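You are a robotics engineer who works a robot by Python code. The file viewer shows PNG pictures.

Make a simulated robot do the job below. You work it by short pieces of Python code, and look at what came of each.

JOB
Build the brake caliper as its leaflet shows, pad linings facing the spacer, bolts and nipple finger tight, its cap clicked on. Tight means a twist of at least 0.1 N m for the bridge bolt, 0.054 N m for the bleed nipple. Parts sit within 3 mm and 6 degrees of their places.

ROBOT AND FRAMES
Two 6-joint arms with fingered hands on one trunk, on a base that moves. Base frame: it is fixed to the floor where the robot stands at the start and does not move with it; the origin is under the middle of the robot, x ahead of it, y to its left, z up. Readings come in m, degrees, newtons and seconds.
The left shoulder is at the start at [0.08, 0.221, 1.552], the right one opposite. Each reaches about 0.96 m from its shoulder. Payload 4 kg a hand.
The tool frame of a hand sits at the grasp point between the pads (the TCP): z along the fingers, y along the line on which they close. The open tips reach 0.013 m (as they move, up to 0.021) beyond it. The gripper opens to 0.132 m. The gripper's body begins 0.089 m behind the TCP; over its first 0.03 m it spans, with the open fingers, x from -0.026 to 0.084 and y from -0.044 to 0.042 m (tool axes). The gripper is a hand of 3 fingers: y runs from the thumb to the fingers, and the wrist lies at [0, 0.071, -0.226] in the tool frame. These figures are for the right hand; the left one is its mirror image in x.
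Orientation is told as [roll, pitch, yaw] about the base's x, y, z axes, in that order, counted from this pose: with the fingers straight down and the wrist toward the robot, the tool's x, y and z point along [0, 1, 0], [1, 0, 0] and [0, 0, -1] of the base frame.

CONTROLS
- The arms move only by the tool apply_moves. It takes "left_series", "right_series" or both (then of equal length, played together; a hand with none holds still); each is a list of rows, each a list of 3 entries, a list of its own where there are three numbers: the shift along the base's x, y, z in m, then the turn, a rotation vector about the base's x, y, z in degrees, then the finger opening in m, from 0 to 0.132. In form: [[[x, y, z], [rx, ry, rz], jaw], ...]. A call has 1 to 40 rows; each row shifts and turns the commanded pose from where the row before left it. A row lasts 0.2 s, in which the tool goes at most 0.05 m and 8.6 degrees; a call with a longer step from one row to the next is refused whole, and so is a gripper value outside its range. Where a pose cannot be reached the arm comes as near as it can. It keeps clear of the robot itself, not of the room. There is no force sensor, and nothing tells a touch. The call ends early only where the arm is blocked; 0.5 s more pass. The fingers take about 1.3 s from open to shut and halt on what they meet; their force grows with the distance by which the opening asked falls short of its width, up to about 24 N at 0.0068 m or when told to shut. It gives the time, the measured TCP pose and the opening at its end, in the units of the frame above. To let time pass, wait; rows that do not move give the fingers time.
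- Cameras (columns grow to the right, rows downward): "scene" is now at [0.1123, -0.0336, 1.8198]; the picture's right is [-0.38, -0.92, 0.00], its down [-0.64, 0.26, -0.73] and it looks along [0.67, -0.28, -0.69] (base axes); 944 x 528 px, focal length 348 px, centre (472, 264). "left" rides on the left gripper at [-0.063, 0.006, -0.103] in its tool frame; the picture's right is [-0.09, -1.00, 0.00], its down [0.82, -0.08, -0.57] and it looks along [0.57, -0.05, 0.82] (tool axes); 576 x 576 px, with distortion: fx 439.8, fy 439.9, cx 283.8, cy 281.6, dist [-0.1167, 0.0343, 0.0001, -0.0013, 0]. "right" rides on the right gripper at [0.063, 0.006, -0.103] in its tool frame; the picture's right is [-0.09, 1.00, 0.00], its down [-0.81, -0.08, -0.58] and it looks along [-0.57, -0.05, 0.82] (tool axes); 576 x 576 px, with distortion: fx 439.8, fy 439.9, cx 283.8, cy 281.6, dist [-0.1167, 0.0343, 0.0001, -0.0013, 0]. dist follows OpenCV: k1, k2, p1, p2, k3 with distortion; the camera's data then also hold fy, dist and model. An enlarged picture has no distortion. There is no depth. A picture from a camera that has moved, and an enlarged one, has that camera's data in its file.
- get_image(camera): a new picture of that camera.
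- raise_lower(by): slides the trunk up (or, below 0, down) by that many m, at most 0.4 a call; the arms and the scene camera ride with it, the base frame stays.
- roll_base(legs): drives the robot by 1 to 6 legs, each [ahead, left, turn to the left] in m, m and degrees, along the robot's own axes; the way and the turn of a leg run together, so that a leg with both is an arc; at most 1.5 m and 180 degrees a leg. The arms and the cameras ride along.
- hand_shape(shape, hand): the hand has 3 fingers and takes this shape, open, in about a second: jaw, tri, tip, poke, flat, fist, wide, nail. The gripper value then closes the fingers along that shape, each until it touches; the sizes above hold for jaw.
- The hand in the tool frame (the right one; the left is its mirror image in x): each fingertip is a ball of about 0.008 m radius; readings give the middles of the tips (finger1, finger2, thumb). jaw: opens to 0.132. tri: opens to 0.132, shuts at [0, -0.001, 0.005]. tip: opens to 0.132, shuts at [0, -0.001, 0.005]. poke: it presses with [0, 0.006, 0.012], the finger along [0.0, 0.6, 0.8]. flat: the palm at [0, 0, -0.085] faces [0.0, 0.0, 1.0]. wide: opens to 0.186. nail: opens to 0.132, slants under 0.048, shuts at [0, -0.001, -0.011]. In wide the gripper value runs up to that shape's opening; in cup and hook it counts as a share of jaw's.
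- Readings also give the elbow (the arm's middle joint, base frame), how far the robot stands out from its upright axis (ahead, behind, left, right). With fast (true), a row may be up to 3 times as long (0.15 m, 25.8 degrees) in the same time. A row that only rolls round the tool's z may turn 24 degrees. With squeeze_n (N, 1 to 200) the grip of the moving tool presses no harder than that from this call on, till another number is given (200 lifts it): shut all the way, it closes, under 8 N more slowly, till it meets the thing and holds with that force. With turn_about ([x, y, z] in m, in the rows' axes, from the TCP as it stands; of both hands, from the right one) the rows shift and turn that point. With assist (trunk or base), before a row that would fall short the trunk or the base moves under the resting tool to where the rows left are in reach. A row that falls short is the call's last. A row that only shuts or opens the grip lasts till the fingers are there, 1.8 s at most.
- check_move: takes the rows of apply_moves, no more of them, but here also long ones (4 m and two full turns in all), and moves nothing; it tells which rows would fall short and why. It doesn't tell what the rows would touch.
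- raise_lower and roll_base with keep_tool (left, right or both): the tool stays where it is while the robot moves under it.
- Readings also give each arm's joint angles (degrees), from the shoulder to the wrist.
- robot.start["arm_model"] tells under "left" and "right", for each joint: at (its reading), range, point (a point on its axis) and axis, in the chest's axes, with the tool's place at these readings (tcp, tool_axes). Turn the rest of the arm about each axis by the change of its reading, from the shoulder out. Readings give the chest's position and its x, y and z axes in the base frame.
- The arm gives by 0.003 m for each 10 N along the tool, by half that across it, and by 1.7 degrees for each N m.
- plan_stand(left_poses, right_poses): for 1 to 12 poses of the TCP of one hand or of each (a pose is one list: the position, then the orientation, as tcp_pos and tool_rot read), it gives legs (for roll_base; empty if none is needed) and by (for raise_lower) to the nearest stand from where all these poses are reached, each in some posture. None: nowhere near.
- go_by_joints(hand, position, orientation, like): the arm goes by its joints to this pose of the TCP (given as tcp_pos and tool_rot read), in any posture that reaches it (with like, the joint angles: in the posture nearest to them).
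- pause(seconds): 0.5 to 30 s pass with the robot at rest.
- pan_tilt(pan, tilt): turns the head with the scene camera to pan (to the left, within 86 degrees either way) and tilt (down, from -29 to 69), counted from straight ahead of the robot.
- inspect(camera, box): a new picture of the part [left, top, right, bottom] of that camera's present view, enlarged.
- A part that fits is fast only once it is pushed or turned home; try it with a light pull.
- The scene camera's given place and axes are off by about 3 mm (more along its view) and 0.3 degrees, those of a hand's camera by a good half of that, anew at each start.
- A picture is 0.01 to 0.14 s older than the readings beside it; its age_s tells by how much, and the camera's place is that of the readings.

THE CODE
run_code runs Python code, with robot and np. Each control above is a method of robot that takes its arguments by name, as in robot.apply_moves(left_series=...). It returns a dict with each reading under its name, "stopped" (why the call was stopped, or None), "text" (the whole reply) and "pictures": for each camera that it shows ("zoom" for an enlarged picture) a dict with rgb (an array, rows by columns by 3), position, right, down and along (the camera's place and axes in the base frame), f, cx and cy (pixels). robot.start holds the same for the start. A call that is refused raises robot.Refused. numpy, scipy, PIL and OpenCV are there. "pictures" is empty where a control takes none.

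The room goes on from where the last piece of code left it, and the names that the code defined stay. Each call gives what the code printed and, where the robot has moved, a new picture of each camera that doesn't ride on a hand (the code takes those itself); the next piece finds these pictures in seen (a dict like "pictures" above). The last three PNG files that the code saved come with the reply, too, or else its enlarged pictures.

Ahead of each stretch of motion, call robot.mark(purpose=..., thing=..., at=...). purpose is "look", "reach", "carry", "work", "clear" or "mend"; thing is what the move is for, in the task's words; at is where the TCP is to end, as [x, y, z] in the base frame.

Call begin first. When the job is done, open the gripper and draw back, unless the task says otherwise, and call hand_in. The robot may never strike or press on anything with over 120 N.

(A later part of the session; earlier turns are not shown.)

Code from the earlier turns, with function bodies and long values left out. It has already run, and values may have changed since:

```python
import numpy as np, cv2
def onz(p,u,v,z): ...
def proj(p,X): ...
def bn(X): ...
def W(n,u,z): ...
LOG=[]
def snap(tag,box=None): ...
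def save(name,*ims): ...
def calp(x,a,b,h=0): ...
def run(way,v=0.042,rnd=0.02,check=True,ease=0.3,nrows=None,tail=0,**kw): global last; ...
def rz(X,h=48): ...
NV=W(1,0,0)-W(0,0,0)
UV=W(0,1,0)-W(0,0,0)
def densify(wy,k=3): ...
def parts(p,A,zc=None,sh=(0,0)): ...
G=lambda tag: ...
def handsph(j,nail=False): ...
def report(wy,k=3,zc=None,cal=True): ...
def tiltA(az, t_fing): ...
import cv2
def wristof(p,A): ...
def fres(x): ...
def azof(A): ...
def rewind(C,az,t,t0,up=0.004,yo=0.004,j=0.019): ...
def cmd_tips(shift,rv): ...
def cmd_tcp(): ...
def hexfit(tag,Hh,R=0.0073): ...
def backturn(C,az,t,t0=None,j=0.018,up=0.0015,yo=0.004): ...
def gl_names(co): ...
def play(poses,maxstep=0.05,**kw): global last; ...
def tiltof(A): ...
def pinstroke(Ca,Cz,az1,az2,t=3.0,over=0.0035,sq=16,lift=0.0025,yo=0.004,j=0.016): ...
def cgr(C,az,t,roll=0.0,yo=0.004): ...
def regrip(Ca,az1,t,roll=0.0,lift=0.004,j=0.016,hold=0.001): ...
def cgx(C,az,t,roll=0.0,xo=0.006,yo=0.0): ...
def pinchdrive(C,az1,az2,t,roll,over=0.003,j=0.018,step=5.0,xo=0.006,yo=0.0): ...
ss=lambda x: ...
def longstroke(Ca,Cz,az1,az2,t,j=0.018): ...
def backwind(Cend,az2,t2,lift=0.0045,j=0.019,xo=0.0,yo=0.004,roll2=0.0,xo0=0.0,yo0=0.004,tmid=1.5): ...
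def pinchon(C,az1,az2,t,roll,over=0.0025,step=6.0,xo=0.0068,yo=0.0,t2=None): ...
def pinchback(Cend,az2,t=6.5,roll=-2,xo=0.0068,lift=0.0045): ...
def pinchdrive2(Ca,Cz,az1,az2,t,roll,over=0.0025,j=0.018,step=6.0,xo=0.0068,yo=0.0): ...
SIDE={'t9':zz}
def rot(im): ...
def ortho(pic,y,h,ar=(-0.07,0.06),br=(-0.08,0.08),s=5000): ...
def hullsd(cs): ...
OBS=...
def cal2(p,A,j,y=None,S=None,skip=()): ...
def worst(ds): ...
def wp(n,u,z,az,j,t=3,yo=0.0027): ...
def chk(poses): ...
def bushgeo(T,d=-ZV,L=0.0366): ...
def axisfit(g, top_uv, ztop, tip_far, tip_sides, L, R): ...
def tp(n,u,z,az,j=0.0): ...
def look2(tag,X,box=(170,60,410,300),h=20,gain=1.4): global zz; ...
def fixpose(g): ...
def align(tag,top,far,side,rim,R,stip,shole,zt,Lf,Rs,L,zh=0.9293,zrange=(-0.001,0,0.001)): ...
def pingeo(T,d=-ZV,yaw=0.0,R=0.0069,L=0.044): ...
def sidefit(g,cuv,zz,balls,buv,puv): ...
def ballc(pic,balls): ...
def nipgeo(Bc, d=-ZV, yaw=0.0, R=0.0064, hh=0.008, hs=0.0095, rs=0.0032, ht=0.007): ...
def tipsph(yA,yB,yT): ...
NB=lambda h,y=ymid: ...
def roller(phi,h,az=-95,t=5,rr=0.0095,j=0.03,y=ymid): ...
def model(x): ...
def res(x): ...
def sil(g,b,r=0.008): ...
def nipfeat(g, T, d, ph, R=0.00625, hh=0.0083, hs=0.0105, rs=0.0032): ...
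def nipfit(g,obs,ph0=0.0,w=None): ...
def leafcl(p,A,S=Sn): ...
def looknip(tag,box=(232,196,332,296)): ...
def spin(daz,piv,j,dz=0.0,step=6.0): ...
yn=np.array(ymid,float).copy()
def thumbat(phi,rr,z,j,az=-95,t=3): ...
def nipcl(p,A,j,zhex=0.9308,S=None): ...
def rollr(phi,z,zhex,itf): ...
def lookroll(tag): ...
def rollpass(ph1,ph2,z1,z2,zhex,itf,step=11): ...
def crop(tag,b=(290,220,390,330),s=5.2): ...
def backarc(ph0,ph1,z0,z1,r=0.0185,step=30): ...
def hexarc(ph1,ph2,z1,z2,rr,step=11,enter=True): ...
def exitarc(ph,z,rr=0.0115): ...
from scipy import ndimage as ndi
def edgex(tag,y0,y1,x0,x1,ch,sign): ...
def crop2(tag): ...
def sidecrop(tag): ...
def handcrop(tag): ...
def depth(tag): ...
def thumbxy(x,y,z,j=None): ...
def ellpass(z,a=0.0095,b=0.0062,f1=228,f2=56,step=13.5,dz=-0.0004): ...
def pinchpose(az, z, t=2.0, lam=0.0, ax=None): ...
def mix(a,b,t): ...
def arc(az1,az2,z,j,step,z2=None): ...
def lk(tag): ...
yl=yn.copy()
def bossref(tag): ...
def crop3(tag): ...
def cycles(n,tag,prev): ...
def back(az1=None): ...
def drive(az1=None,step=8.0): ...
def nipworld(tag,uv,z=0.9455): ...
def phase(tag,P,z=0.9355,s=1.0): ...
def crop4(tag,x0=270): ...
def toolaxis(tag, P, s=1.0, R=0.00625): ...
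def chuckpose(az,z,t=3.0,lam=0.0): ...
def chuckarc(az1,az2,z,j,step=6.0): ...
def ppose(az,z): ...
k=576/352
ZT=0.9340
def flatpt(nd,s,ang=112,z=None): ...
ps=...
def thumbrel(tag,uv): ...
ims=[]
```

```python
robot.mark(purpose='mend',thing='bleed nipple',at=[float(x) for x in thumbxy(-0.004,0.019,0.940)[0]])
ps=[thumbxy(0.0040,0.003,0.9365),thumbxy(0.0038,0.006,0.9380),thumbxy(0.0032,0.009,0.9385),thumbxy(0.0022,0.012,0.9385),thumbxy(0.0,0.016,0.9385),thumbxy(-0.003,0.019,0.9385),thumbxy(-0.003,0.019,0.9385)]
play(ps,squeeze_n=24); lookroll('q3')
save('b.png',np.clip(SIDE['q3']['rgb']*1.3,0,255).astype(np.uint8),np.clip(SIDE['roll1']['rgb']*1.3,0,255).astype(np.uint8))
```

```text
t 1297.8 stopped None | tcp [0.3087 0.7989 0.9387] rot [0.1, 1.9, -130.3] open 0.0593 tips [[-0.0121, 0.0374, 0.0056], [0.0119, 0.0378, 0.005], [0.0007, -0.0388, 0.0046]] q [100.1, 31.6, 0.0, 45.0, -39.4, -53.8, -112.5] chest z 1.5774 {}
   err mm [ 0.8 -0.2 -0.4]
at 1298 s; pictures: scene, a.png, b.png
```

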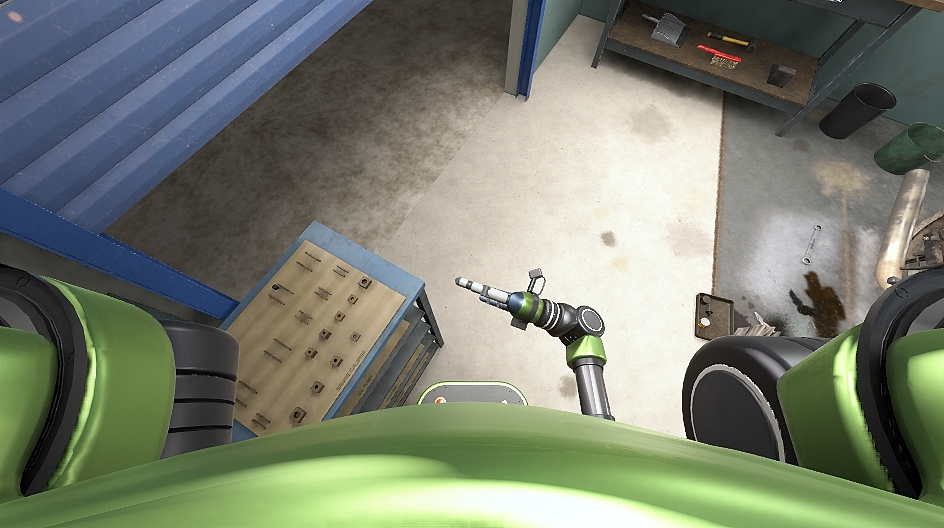

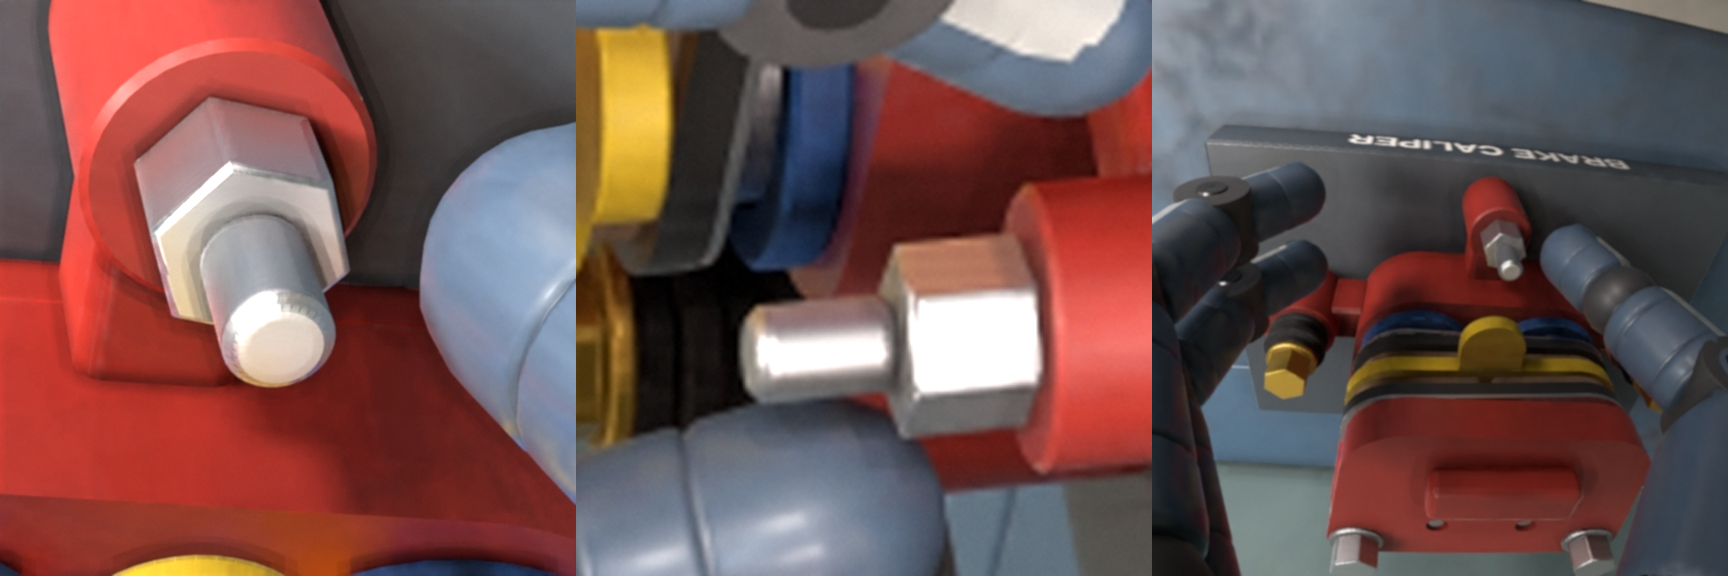

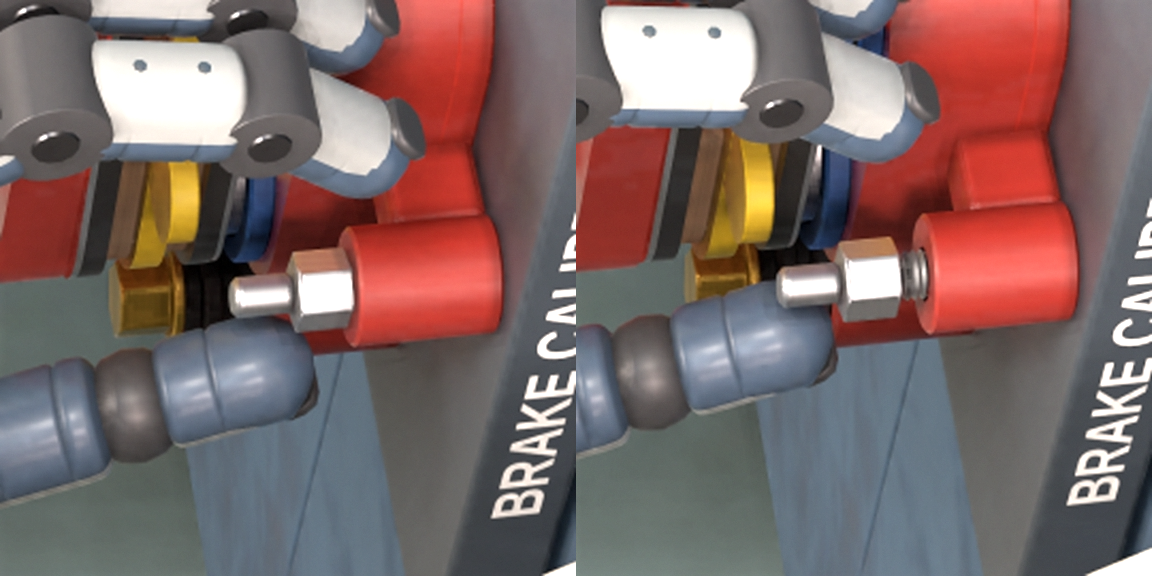

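```python
def ortho(g,z,c=(0.330,0.8185),half=0.05,px=600):
    a=np.linspace(-half,half,px); N,U=np.meshgrid(c[0]-a,c[1]-a,indexing='ij')
    X=np.array([W(0,0,z)])+N.reshape(-1,1)*NV+U.reshape(-1,1)*UV
    q=proj(g,X).astype(np.float32).reshape(px,px,2)
    return cv2.remap(np.clip(g['rgb']*1.5,0,255).astype(np.uint8),q[...,0],q[...,1],cv2.INTER_CUBIC)
gq=fixpose(snap('q3 wide',(180,170,500,490)))
outs=[]
for g in (fixpose(G('roll2b')),fixpose(G('q3')),gq):
    im=ortho(g,0.9545); im[:,300]=[0,255,0]; im[300]=[0,255,0]; outs.append(im)
save('a.png',*outs); save('b.png',np.clip(gq['rgb']*1.4,0,255).astype(np.uint8))
print(phase('q3',[(175,312),(159,234),(233,163),(332,180),(349,273)]))
```

```text
-67.9
at 1298 s; pictures: a.png, b.png
```

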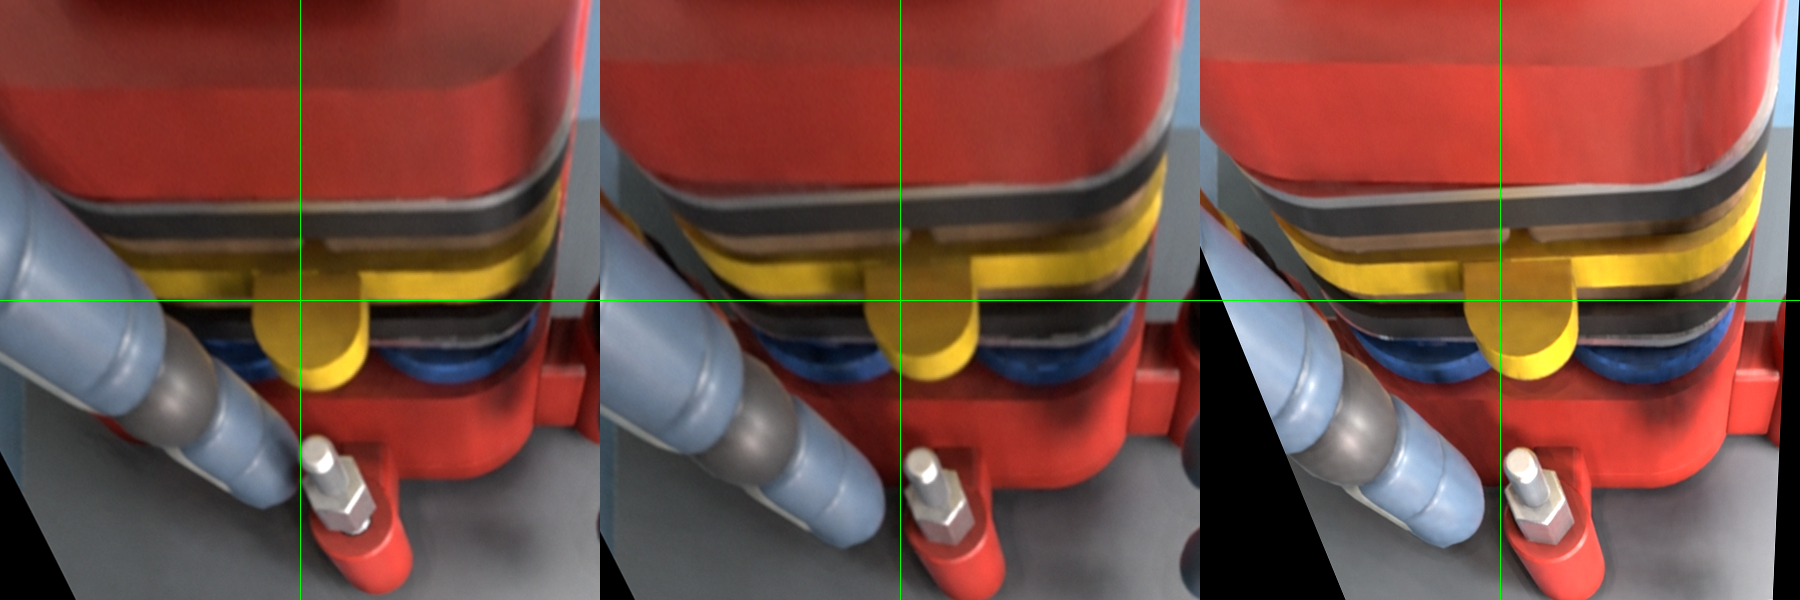

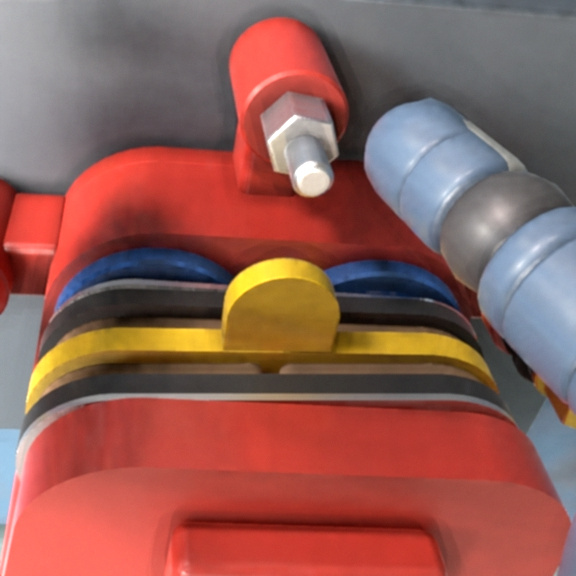

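```python
def hexedges(tag):
    im=SIDE[tag]['rgb'].astype(float); yb,xb=bossref(tag)
    r=im[...,0]-im[...,1]; 
    # hex flank columns: find from the bright face
    gcol=im[int(yb)-70:int(yb)-52,270:380,1].mean(0); xs=270+np.where(gcol>0.85*gcol.max())[0]; xs=xs[xs>xs.max()-45]; x0,x1=int(np.median(xs))-10,int(np.median(xs))+10
    pr=ndi.gaussian_filter1d(im[:,x0:x1,1].mean(1),0.7); d=np.gradient(pr)
    def pk(lo,hi,s):
        v=np.clip(s*d,0,None); k_=lo+int(v[lo:hi].argmax()); w=slice(k_-2,k_+3); return float((np.arange(576)[w]*v[w]).sum()/v[w].sum())
    yc=int(yb)-58
    y1,y2=pk(yc-30,yc-5,1),pk(yc+8,yc+32,-1)
    v=im[...,0]-im[...,1]; pt=np.gradient(ndi.gaussian_filter1d(v[:,400:430].mean(1),1.0))
    return round(y1-yb,2),round(y2-yb,2),round((y1+y2)/2-yb,2),x0
for t in ('m3','n2','n3','p0','p1','p2','q1','q2','q3'): print(t,hexedges(t),np.round(bossref(t),1))
```

```text
m3 (-63.92, -32.26, -48.09, 337) [337.1 502.1]
n2 (-67.06, -29.03, -48.04, 331) [337.  503.1]
n3 (-68.77, -29.2, -48.98, 332) [342.1 503.1]
p0 (-65.96, -27.15, -46.56, 303) [338.1 487.2]
p1 (-67.54, -30.92, -49.23, 305) [331.9 490.9]
p2 (-66.92, -34.98, -50.95, 304) [335.9 489.7]
q1 (-68.69, -28.75, -48.72, 317) [331.9 502.2]
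q2 (-68.07, -28.21, -48.14, 317) [337.  502.2]
q3 (-67.81, -28.85, -48.33, 318) [339.9 502.6]
at 1298 s; pictures: none, as the robot has not moved
```

```python
robot.mark(purpose='work',thing='bleed nipple',at=[float(x) for x in thumbat(155,0.009,0.934,0.12,-90,-4)[0]])
def tw(x,y,z,j=0.12,t=-4): return thumbat(np.degrees(np.arctan2(y-0.0005,x)),np.hypot(x,y-0.0005),z,j,-90,t)
ZW=0.9345
ps=[tw(-0.010,0.019,0.9385,0.066,-2.3),tw(-0.017,0.016,0.938,0.080,-2.8),tw(-0.020,0.012,0.937,0.095,-3.3),tw(-0.020,0.008,0.936,0.109,-3.8),tw(-0.0185,0.0045,0.935,0.12),tw(-0.0155,0.003,ZW),tw(-0.0155,0.003,ZW)]
print([(int(parts(p,A)['fore']*1000),int(leafcl(p,A,handsph(j))[0]*1000),int(parts(p,A)['q6'])) for p,A,j in ps],worst([cal2(p,A,j,yl) for p,A,j in ps+[tw(-0.008,0.004,ZW)]]),chk(ps)[:22])
play(ps); lookroll('w0')
```

```text
[(13, 41, 55), (12, 34, 56), (15, 30, 57), (22, 31, 58), (28, 34, 58), (31, 37, 58), (31, 37, 58)] boss 1.5 web 4.7 every row is in reach

t 1300.1 stopped None | tcp [0.2955 0.7537 0.9324] rot [-0.2, 3.8, -130.4] open 0.1197 tips [[-0.0115, 0.0678, 0.0051], [0.012, 0.068, 0.0067], [0.0003, -0.0693, 0.0042]] q [96.4, 22.8, 0.0, 57.7, -40.9, -58.5, -111.1] chest z 1.5774 {}
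   err mm [0.1 1.  0.7]
at 1300 s; pictures: scene, a.png
```

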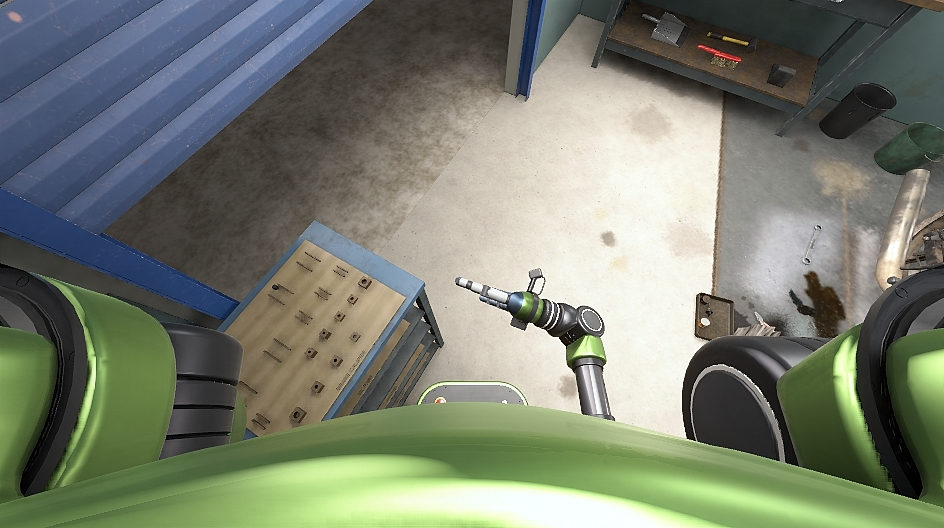

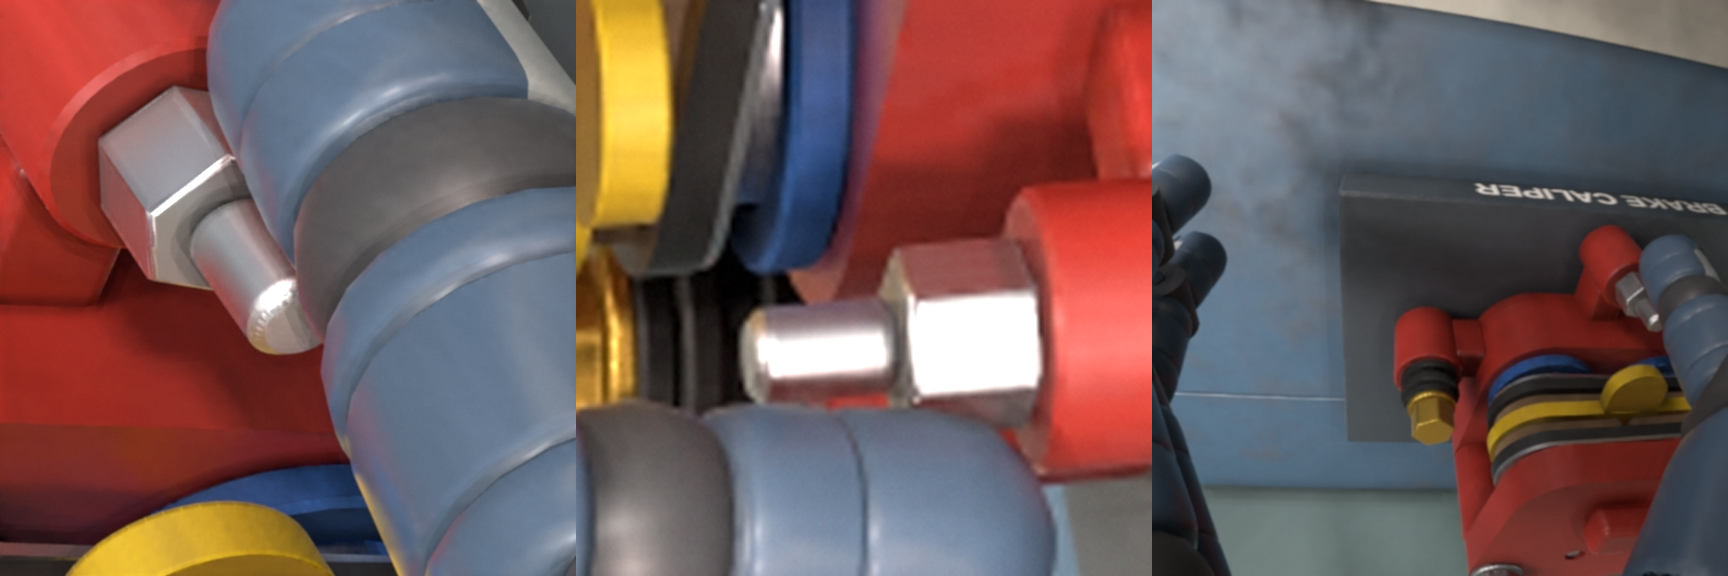

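```python
def thumbrel(tag,uv,ang=172):
    g=fixpose(G(tag+' z')); S_=onz(g,*uv,0.9452); Tb=g['tcp']+g['A']@(g['tips'][2]*[0,1,1]-[0,0,0.002]); v=(bn(Tb)-bn(S_))*1000
    a=np.radians(ang); return 'thumb',np.round(v,1),'normal',round(float(v[0]*np.cos(a)+v[1]*np.sin(a)),1),'lever',round(float(v[0]*np.sin(a)-v[1]*np.cos(a)),1)
print(thumbrel('w0',(292,321)))
ZW=0.9330; ims=[]
play([tw(-0.013,0.002,ZW),tw(-0.009,0.0014,ZW),tw(-0.005,0.0010,ZW),tw(-0.0030,0.0008,ZW),tw(-0.0030,0.0008,ZW)],squeeze_n=30); lookroll('w1')
```

```text
('thumb', array([-14.7,   4.2, -10.6]), 'normal', 15.1, 'lever', 2.1)
t 1301.6 stopped None | tcp [0.3024 0.7521 0.9298] rot [-0.4, 3.8, -129.0] open 0.1209 tips [[-0.0115, 0.0678, 0.0051], [0.0108, 0.0674, 0.0065], [-0.0006, -0.0707, 0.0039]] q [95.5, 24.8, 0.0, 54.0, -42.4, -59.0, -107.8] chest z 1.5791 {}
   err mm [-5.5  1.7 -0.4]
at 1302 s; pictures: scene, a.png
```

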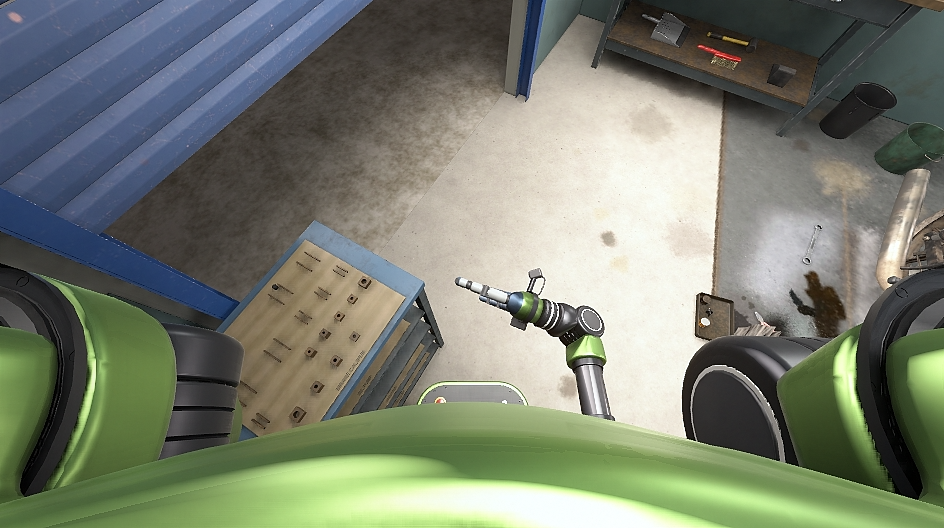

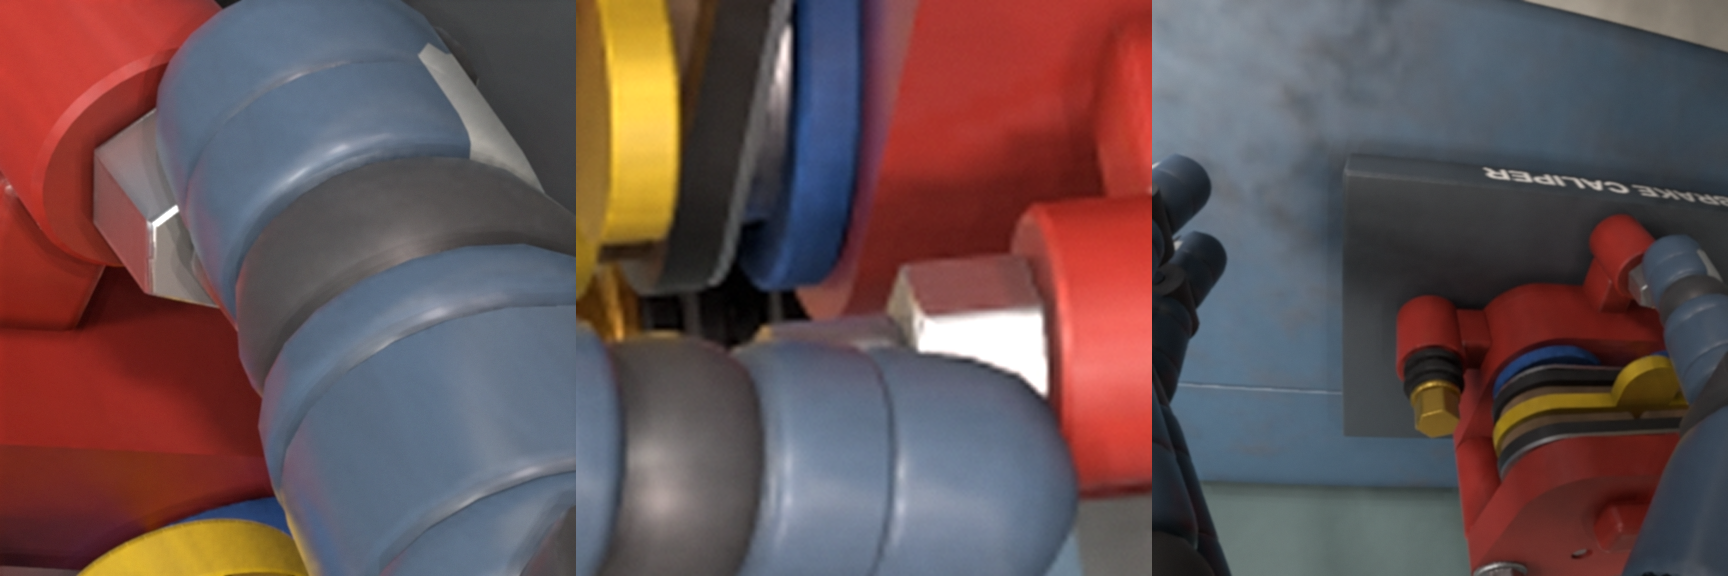

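```python
def thumbrel2(tag,uv,ang=172):
    g=fixpose(G(tag+' z')); S_=onz(g,*uv,0.9347)-0.0063*(np.cos(np.radians(262))*NV+np.sin(np.radians(262))*UV); Tb=g['tcp']+g['A']@(g['tips'][2]*[0,1,1]-[0,0,0.002]); v=(bn(Tb)-bn(S_))*1000
    a=np.radians(ang); return 'thumb',np.round(v,1),'normal',round(float(v[0]*np.cos(a)+v[1]*np.sin(a)),1),'lever',round(float(v[0]*np.sin(a)-v[1]*np.cos(a)),1)
print(thumbrel2('w0',(147,213))); print(thumbrel2('w1',(152,222)))
```

```text
('thumb', array([-15.1,   3.3,  -0.1]), 'normal', 15.4, 'lever', 1.2)
('thumb', array([-10.2,   1.8,  -0.6]), 'normal', 10.3, 'lever', 0.4)
at 1302 s; pictures: none, as the robot has not moved
```

```python
play([tw(-0.0026,0.0031,ZW)]*5); lookroll('w2')
```

```text
t 1303.2 stopped None | tcp [0.3038 0.7542 0.9295] rot [-0.4, 3.7, -129.1] open 0.1191 tips [[-0.0115, 0.0678, 0.0051], [0.0117, 0.0672, 0.0057], [-0.0006, -0.0707, 0.0039]] q [95.7, 25.1, 0.0, 53.4, -42.3, -58.6, -108.0] chest z 1.5794 {}
   err mm [-4.5  1.5 -0.7]
at 1303 s; pictures: scene, a.png
```

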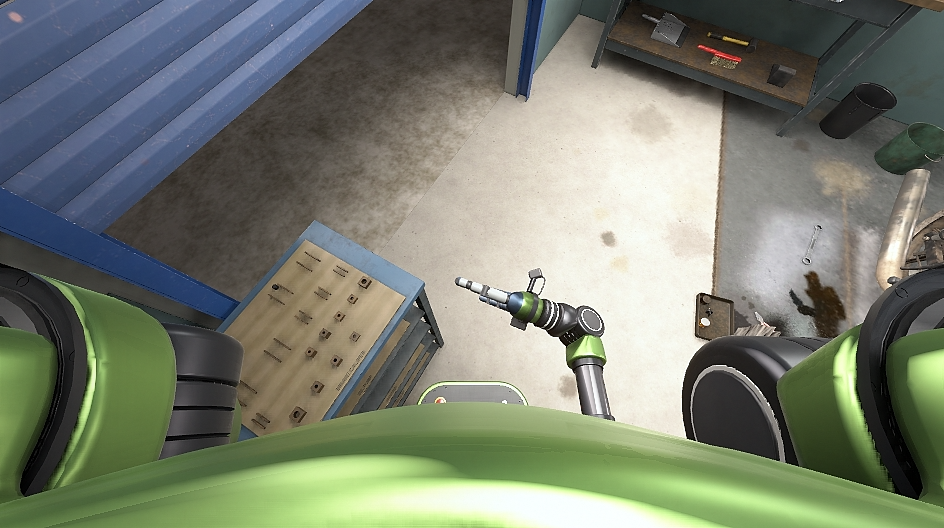

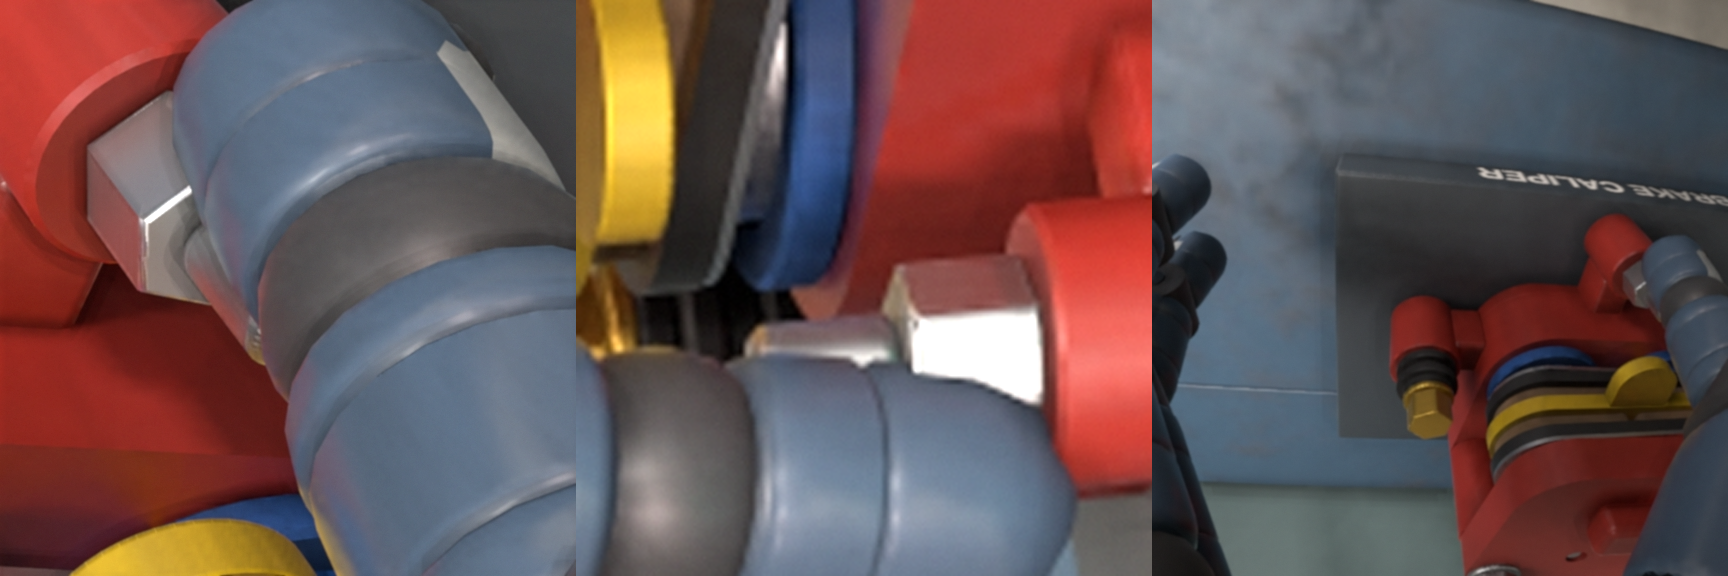

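```python
print(thumbrel2('w2',(145,222)))
play([tw(-0.0008,0.0042,ZW)]*5); lookroll('w3')
```

```text
('thumb', array([-9.5,  4.8, -2.3]), 'normal', 10.1, 'lever', 3.4)
t 1304.4 stopped None | tcp [0.3044 0.7552 0.9293] rot [-0.4, 3.8, -129.0] open 0.1204 tips [[-0.0115, 0.0678, 0.0051], [0.0117, 0.0672, 0.0057], [-0.0006, -0.0707, 0.0039]] q [95.7, 25.6, 0.0, 52.6, -42.6, -58.5, -107.6] chest z 1.5794 {}
   err mm [-5.7  1.4 -0.9]
at 1304 s; pictures: scene, a.png
```

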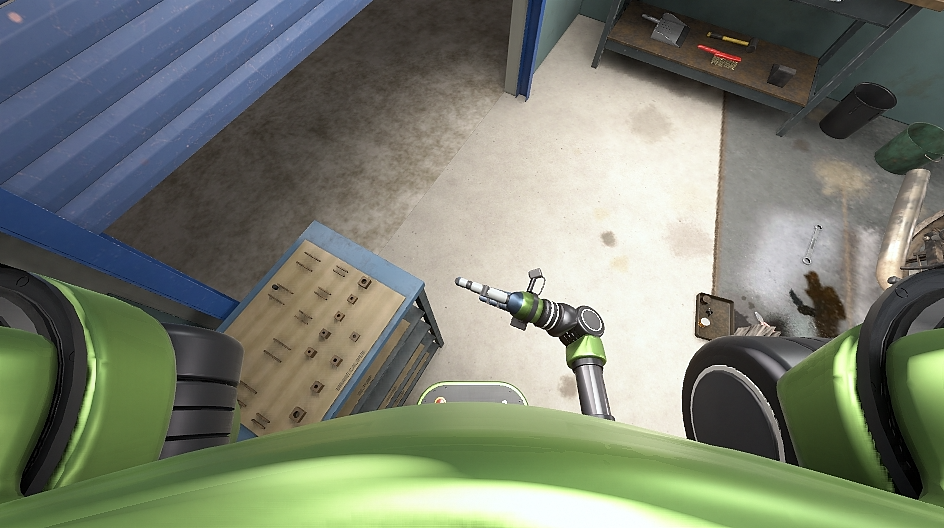

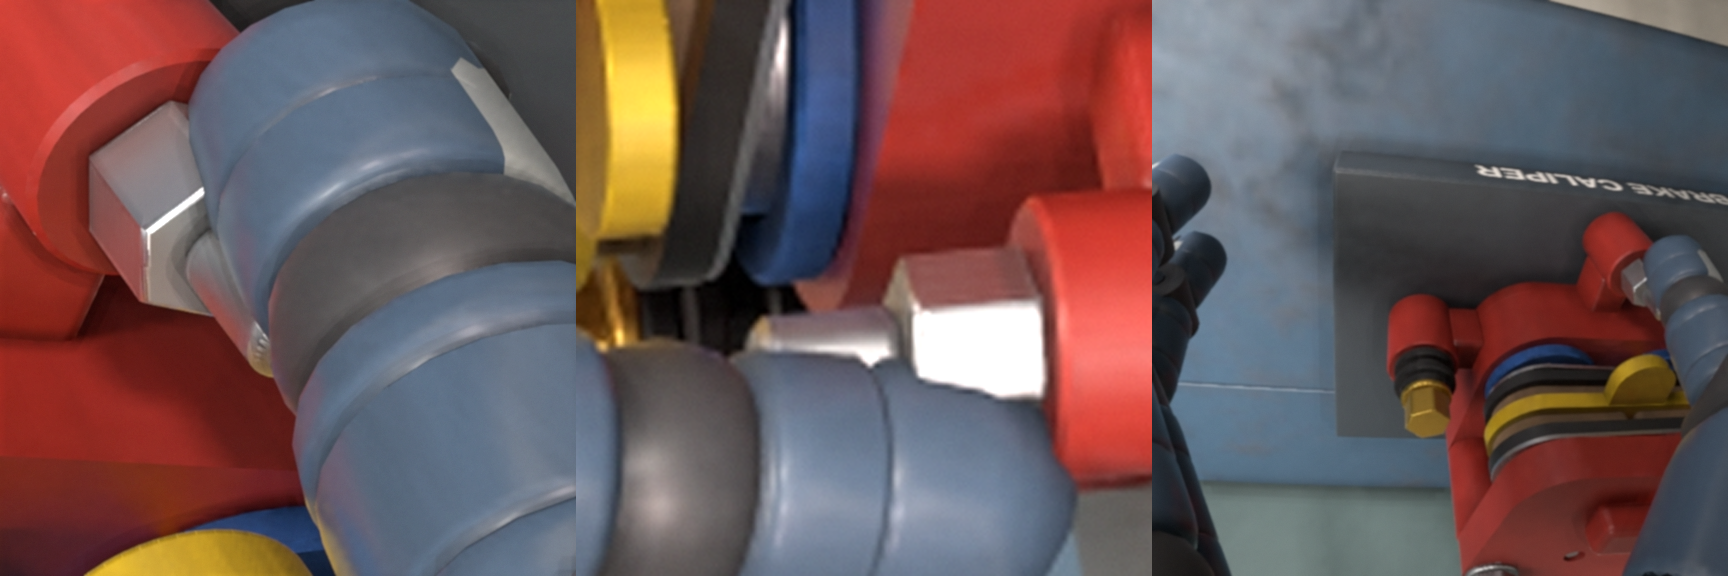

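```python
print(thumbrel2('w3',(148,233)))
robot.mark(purpose='clear',thing='bleed nipple',at=[float(x) for x in tw(-0.018,0.012,0.950)[0]])
play([tw(-0.0035,0.0085,ZW),tw(-0.011,0.0125,ZW+0.001),tw(-0.017,0.0135,0.940),tw(-0.018,0.012,0.950),tw(-0.018,0.012,0.950)]); lookroll('w4'); print(hexedges('w4'))
tags=[l['tag'] for l in LOG]; i1=tags.index('bu1 in1')
for l in LOG[i1-75:i1]:
    if not l['tag'].endswith('z'): print(l['tag'],np.round(l['tips']*1000,1).tolist(),round(azof(l['cmdA'])),np.round((bn(l['tcp'])-bn(l['cmd']))*1000,1))
```

```text
('thumb', array([-9.3,  5. , -1.8]), 'normal', 9.9, 'lever', 3.7)
t 1305.7 stopped None | tcp [0.2941 0.7619 0.9464] rot [-0.2, 3.8, -130.3] open 0.1214 tips [[-0.0115, 0.0678, 0.0051], [0.0117, 0.0672, 0.0057], [0.0005, -0.0691, 0.0042]] q [97.4, 22.6, 0.0, 60.4, -39.7, -59.9, -113.8] chest z 1.5787 {}
   err mm [ 1.2  0.2 -0.8]
(-68.01, -28.16, -48.08, 316)
b2 t9 [[-12.0, 7.3, 3.1], [11.6, 6.5, 2.9], [-0.2, -2.7, -1.5]] -140 [0.1 0.9 3.8]
b2 r9 [[-11.5, 15.6, 5.0], [11.4, 16.0, 5.4], [-0.3, -18.2, 3.7]] -101 [0.4 0.5 4.1]
b2 t10 [[-12.1, 10.7, 3.7], [11.9, 2.3, 3.1], [0.1, -10.5, 2.9]] -140 [ 0.4 -0.1  1.8]
b2 t11 [[-12.2, 10.1, 3.1], [12.1, 7.7, 3.8], [-0.1, -8.7, 1.8]] -140 [ 1.1 -0.7  1.7]
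b2 t12 [[-12.0, 8.9, 4.1], [12.1, 7.7, 3.8], [-0.2, -8.3, 1.6]] -126 [-1.3 -0.4  2. ]
b2 t13 [[-12.0, 8.9, 4.1], [11.4, 6.9, 4.2], [-0.4, -6.6, 1.2]] -140 [-0.9  0.3  2.4]
b2 t14 [[-11.9, 10.6, 4.7], [12.5, 0.5, 2.6], [0.2, -10.0, 2.0]] -112 [ 1.4 -0.6  4.3]
b2 t15 [[-12.5, 8.7, 4.8], [12.1, -2.1, 0.7], [-0.5, -7.0, 1.4]] -138 [1.1 0.7 2.8]
b2 r15 [[-11.3, 16.0, 5.7], [12.6, 15.9, 5.2], [-0.2, -17.1, 3.6]] -108 [-0.8  0.4  0.3]
b2 t16 [[-11.6, 12.9, 4.8], [12.2, 3.5, 3.7], [-0.5, -9.4, 2.9]] -139 [ 0.8 -1.4  2.9]
b2 t17 [[-11.9, 12.3, 4.5], [11.4, -0.3, 1.4], [-0.2, -7.3, 1.9]] -112 [0.4 2.3 3.2]
t17b [[-11.9, 12.3, 4.5], [11.4, -0.3, 1.4], [-0.2, -7.3, 1.9]] -112 [0.4 2.3 3.2]
b2 r17 [[-12.0, 16.8, 5.6], [12.1, 18.2, 5.2], [0.3, -17.4, 3.9]] -103 [ 0.1  0.  -1.1]
b2 t18 [[-12.4, -5.9, 1.0], [12.3, 10.5, 4.3], [-0.2, -11.9, 4.0]] -131 [ 4.2 -0.8  4. ]
b2 r18 [[-12.2, 14.6, 4.5], [11.9, 17.4, 5.4], [0.0, -19.0, 3.7]] -131 [-0.7 -0.6 -0.5]
b1 r3 [[-11.7, 17.0, 4.9], [11.9, 17.4, 5.4], [0.0, -19.0, 3.7]] -175 [-0.7  0.7  0.1]
b1 t4 [[-12.3, 0.8, 1.8], [12.0, 11.3, 6.9], [0.2, -6.9, 3.2]] -115 [0.2 1.7 1.3]
b1 r4 [[-12.0, 17.8, 4.9], [11.7, 17.4, 5.0], [-0.7, -18.7, 3.9]] -175 [-0.1  1.8 -0.6]
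b1 t5 [[-11.7, 0.7, 2.3], [11.5, 13.9, 7.1], [0.0, -8.4, 3.6]] -112 [-2.4  2.9  2.1]
b1 r5 [[-11.3, 16.5, 4.8], [12.3, 16.2, 5.7], [-0.4, -18.6, 4.1]] 180 [-2.1  0.1  1.2]
b1 t6 [[-11.4, -3.8, 0.0], [11.9, 7.9, 3.9], [-0.7, -11.4, 2.2]] 96 [-2.8 -0.1  1.8]
b1 r6 [[-11.6, 17.3, 5.6], [12.2, 17.0, 5.3], [-0.1, -17.9, 4.0]] 131 [-0.1 -0.1  0.1]
b1 t7 [[-11.6, -6.4, 0.3], [11.7, 9.4, 4.6], [-0.3, -12.8, 1.4]] 83 [ 0.6 -0.2  2.3]
b1 t8 [[-11.6, -6.4, 0.3], [12.4, 10.4, 4.9], [-0.3, -12.8, 1.4]] 38 [ 2.  -1.1  1.5]
b1 r8 [[-12.6, 16.3, 4.5], [11.3, 16.7, 5.2], [-0.6, -17.8, 4.1]] 158 [-1.4 -0.5  1. ]
b1 t9 [[-11.5, -6.9, 0.2], [12.9, 9.3, 4.6], [-0.2, -12.1, 2.5]] 88 [1.1 0.4 3.3]
b1 t10 [[-11.5, -6.9, 0.2], [12.9, 9.3, 4.6], [-0.2, -12.1, 2.5]] 58 [-0.4 -0.4  1.9]
b1 t11 [[-11.5, -6.9, 0.2], [12.5, 10.4, 5.1], [0.3, -13.2, 2.2]] 38 [ 1.1 -1.1  1.8]
b1 r11 [[-11.6, 16.8, 5.1], [12.0, 16.8, 6.2], [-0.2, -18.5, 3.5]] 110 [-2.  -0.3  1.5]
b1 t12 [[-12.1, -5.8, -0.1], [11.8, 10.5, 5.7], [-0.3, -10.1, 2.5]] 76 [ 2.4 -0.2  3.6]
b2 r19 [[-11.7, 16.9, 5.1], [11.9, 18.4, 5.2], [0.5, -18.5, 4.0]] 142 [-0.5 -0.6  0.1]
b2 t20 [[-11.5, -9.6, -2.7], [12.3, 8.6, 2.6], [0.4, -3.0, 0.1]] 120 [2.7 2.4 1.3]
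bu1 hov [[-12.1, 17.6, 4.9], [11.8, 18.1, 5.1], [0.0, -21.0, 5.6]] 120 [-2.3 -0.  -0. ]
bu1 hov [[-12.1, 22.2, 6.7], [11.9, 21.2, 6.2], [0.7, -22.9, 4.2]] 50 [ 1.4 -1.9  0.8]
bu1 cal [[-11.6, 12.9, 3.8], [12.9, 13.0, 4.8], [0.1, -13.3, 2.4]] 34 [-0.7 -0.8 -0.7]
bu1 in0 [[-11.6, 12.9, 3.8], [12.9, 13.0, 4.8], [0.1, -13.3, 2.4]] 34 [-0.4 -0.4  0.2]
at 1306 s; pictures: scene, a.png
```

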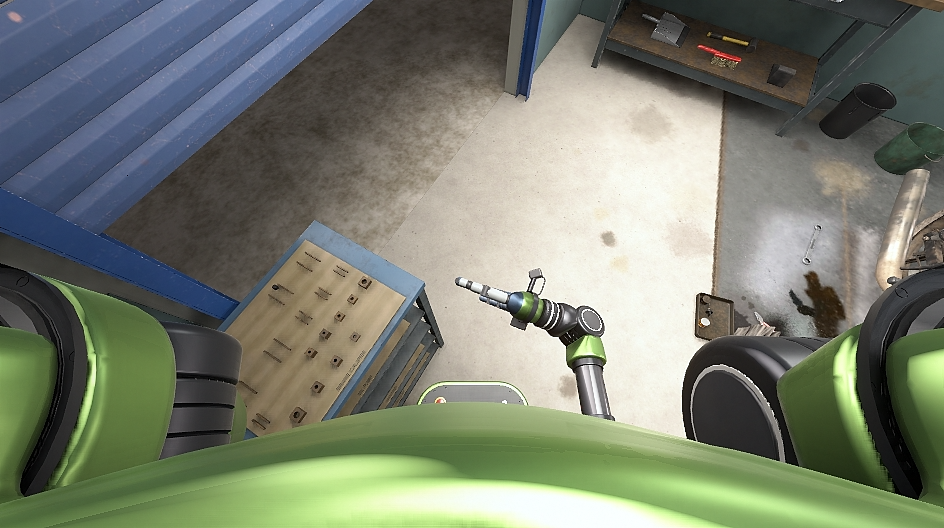

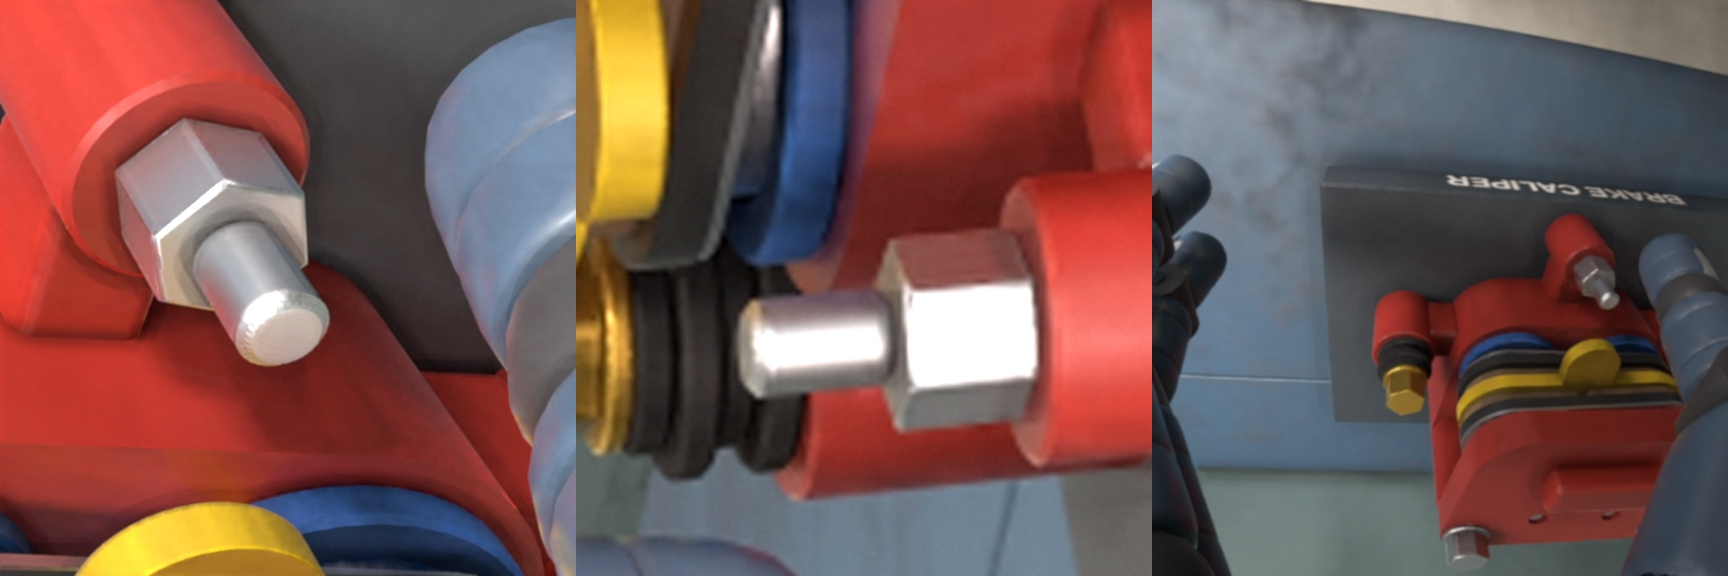

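```python
from scipy.optimize import minimize
for k_ in ('postL','postR'):
    r=minimize(lambda x:float(OBS[k_][0](np.array([x]))[0]),[0.02,0.03 if k_=='postL' else -0.03],method='Nelder-Mead',options=dict(xatol=1e-5,fatol=1e-6)); print(k_,np.round(r.x,4),round(r.fun,4),np.round(bn(calp(yn,*r.x,0.055)),4))
    globals()['B'+k_[-1]+'ab']=r.x
zR=rz(calp(yn,*BRab,0.051),16); zL=rz(calp(yn,*BLab,0.051),16)
def cc(z_,X,s=4):
    c=proj(z_,X).astype(int); return cv2.resize(np.clip(z_['rgb'][c[1]-72:c[1]+72,c[0]-72:c[0]+72]*1.3,0,255).astype(np.uint8),None,fx=s,fy=s,interpolation=cv2.INTER_CUBIC)
save('a.png',cc(zR,calp(yn,*BRab,0.051)),cc(zL,calp(yn,*BLab,0.051)))
for X in (calp(yn,*BRab,0.051),calp(yn,*BLab,0.051)):
    v=bn(zR['position'])-bn(X); print(np.degrees(np.arctan2(v[1],v[0])),np.degrees(np.arctan2(v[2],np.hypot(*v[:2]))),np.linalg.norm(v),zR['f'])
```

```text
postL [0.0388 0.0378] -0.0098 [0.394  0.8566 0.9879]
postR [ 0.0388 -0.0378] -0.0098 [0.3936 0.781  0.9879]
-128.55064102387757 8.491271067969548 1.073421093767374 6234.7
-126.15768671258697 8.04096787457471 1.1331049356347436 6234.7
at 1306 s; pictures: a.png
```

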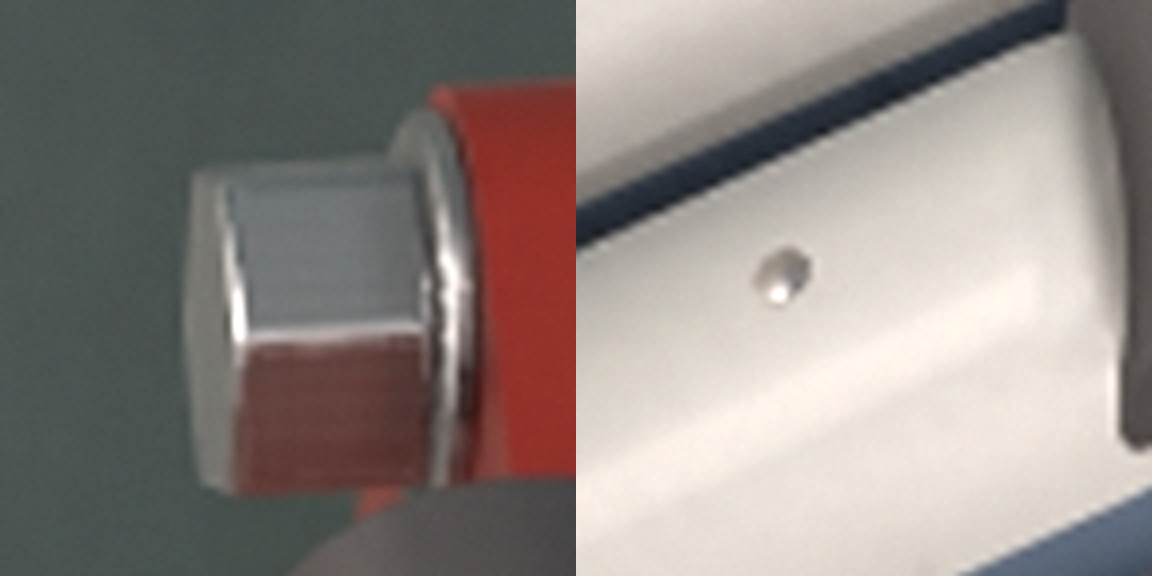

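```python
def bpush(Bxy,ang,nd,s,z,az=None,j=0.12,t=-4):
    # thumb ball at normal distance nd from the bolt's axis, lever s toward the clockwise corner of the flat with normal ang
    a=np.radians(ang); az=ang-90 if az is None else az
    c=W(Bxy[0]+nd*np.cos(a)+s*np.sin(a),Bxy[1]+nd*np.sin(a)-s*np.cos(a),z); A=tiltA(az,t)
    return c-A@np.array([0,-j/2-0.009,0.002]),A,j
BRxy=np.array([0.3936,0.781]); BLxy=np.array([0.394,0.8566])
tgt=bpush(BRxy,-41.5,0.0185,0.0015,0.9875,az=-128)
robot.mark(purpose='reach',thing='bridge bolt',at=[float(x) for x in tgt[0]])
def thw(n,u,z,az,j=0.12,t=-4):
    A=tiltA(az,t); return W(n,u,z)-A@np.array([0,-j/2-0.009,0.002]),A,j
way=[thw(0.298,0.825,0.995,-96),thw(0.335,0.80,1.014,-110),thw(0.395,0.772,1.012,-124),bpush(BRxy,-41.5,0.0195,0.0015,1.002,az=-128),tgt]
ds=densify(way,3)
report(way,3,cal=False); print([int(leafcl(p,A,handsph(j))[0]*1000) for p,A,j in ds],worst([cal2(p,A,j,yn) for p,A,j in ds]),[np.round(wristof(p,A),3).tolist() for p,A,j in way])
```

```text
q6 [61, 62, 63, 62, 61, 60, 58, 56, 54, 53, 52, 51, 50, 49, 48]
D [644, 631, 619, 613, 606, 601, 605, 609, 615, 617, 620, 623, 626, 629, 632]
fore [32, 38, 45, 52, 58, 64, 69, 73, 78, 76, 75, 74, 72, 69, 67]
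[38, 29, 21, 25, 28, 31, 46, 62, 78, 83, 87, 91, 93, 94, 95] postR 0.8 bridge 5.0 [[0.282, 0.67, 1.213], [0.282, 0.654, 1.232], [0.308, 0.643, 1.23], [0.311, 0.644, 1.22], [0.311, 0.645, 1.205]]
at 1306 s; pictures: none, as the robot has not moved
```

```python
run(way,v=0.03,tail=2)
def lookbolt(tag,B,hs=56):
    snap(tag); g=G(tag); c=proj(g,W(B[0]-0.002,B[1]+0.001,0.985)).astype(int); c=np.clip(c,hs,576-hs); g=snap(tag+' z',(int(c[0])-hs,int(c[1])-hs,int(c[0])+hs,int(c[1])+hs)); X=W(B[0],B[1],0.983); z_=rz(X,16); SIDE[tag]=z_
    c=proj(z_,X).astype(int); sc=cv2.resize(np.clip(z_['rgb'][c[1]-110:c[1]+110,c[0]-110:c[0]+110]*1.3,0,255).astype(np.uint8),(576,576),interpolation=cv2.INTER_CUBIC)
    save('a.png',np.clip(g['rgb']*1.3,0,255).astype(np.uint8),sc,G(tag)['rgb'])
lookbolt('R0',BRxy)
```

```text
t 1308.4 stopped None | tcp [0.3646 0.7142 0.9851] rot [0.0, 3.7, -168.2] open 0.1214 tips [[-0.0115, 0.0678, 0.0051], [0.0117, 0.0672, 0.0057], [0.0005, -0.0691, 0.0042]] q [93.5, 21.0, 0.0, 69.5, -17.1, -49.6, -154.7] chest z 1.5787 {}
   err mm (n,u,z) [0.6 0.9 0.4] rows 13
at 1308 s; pictures: scene, a.png
```

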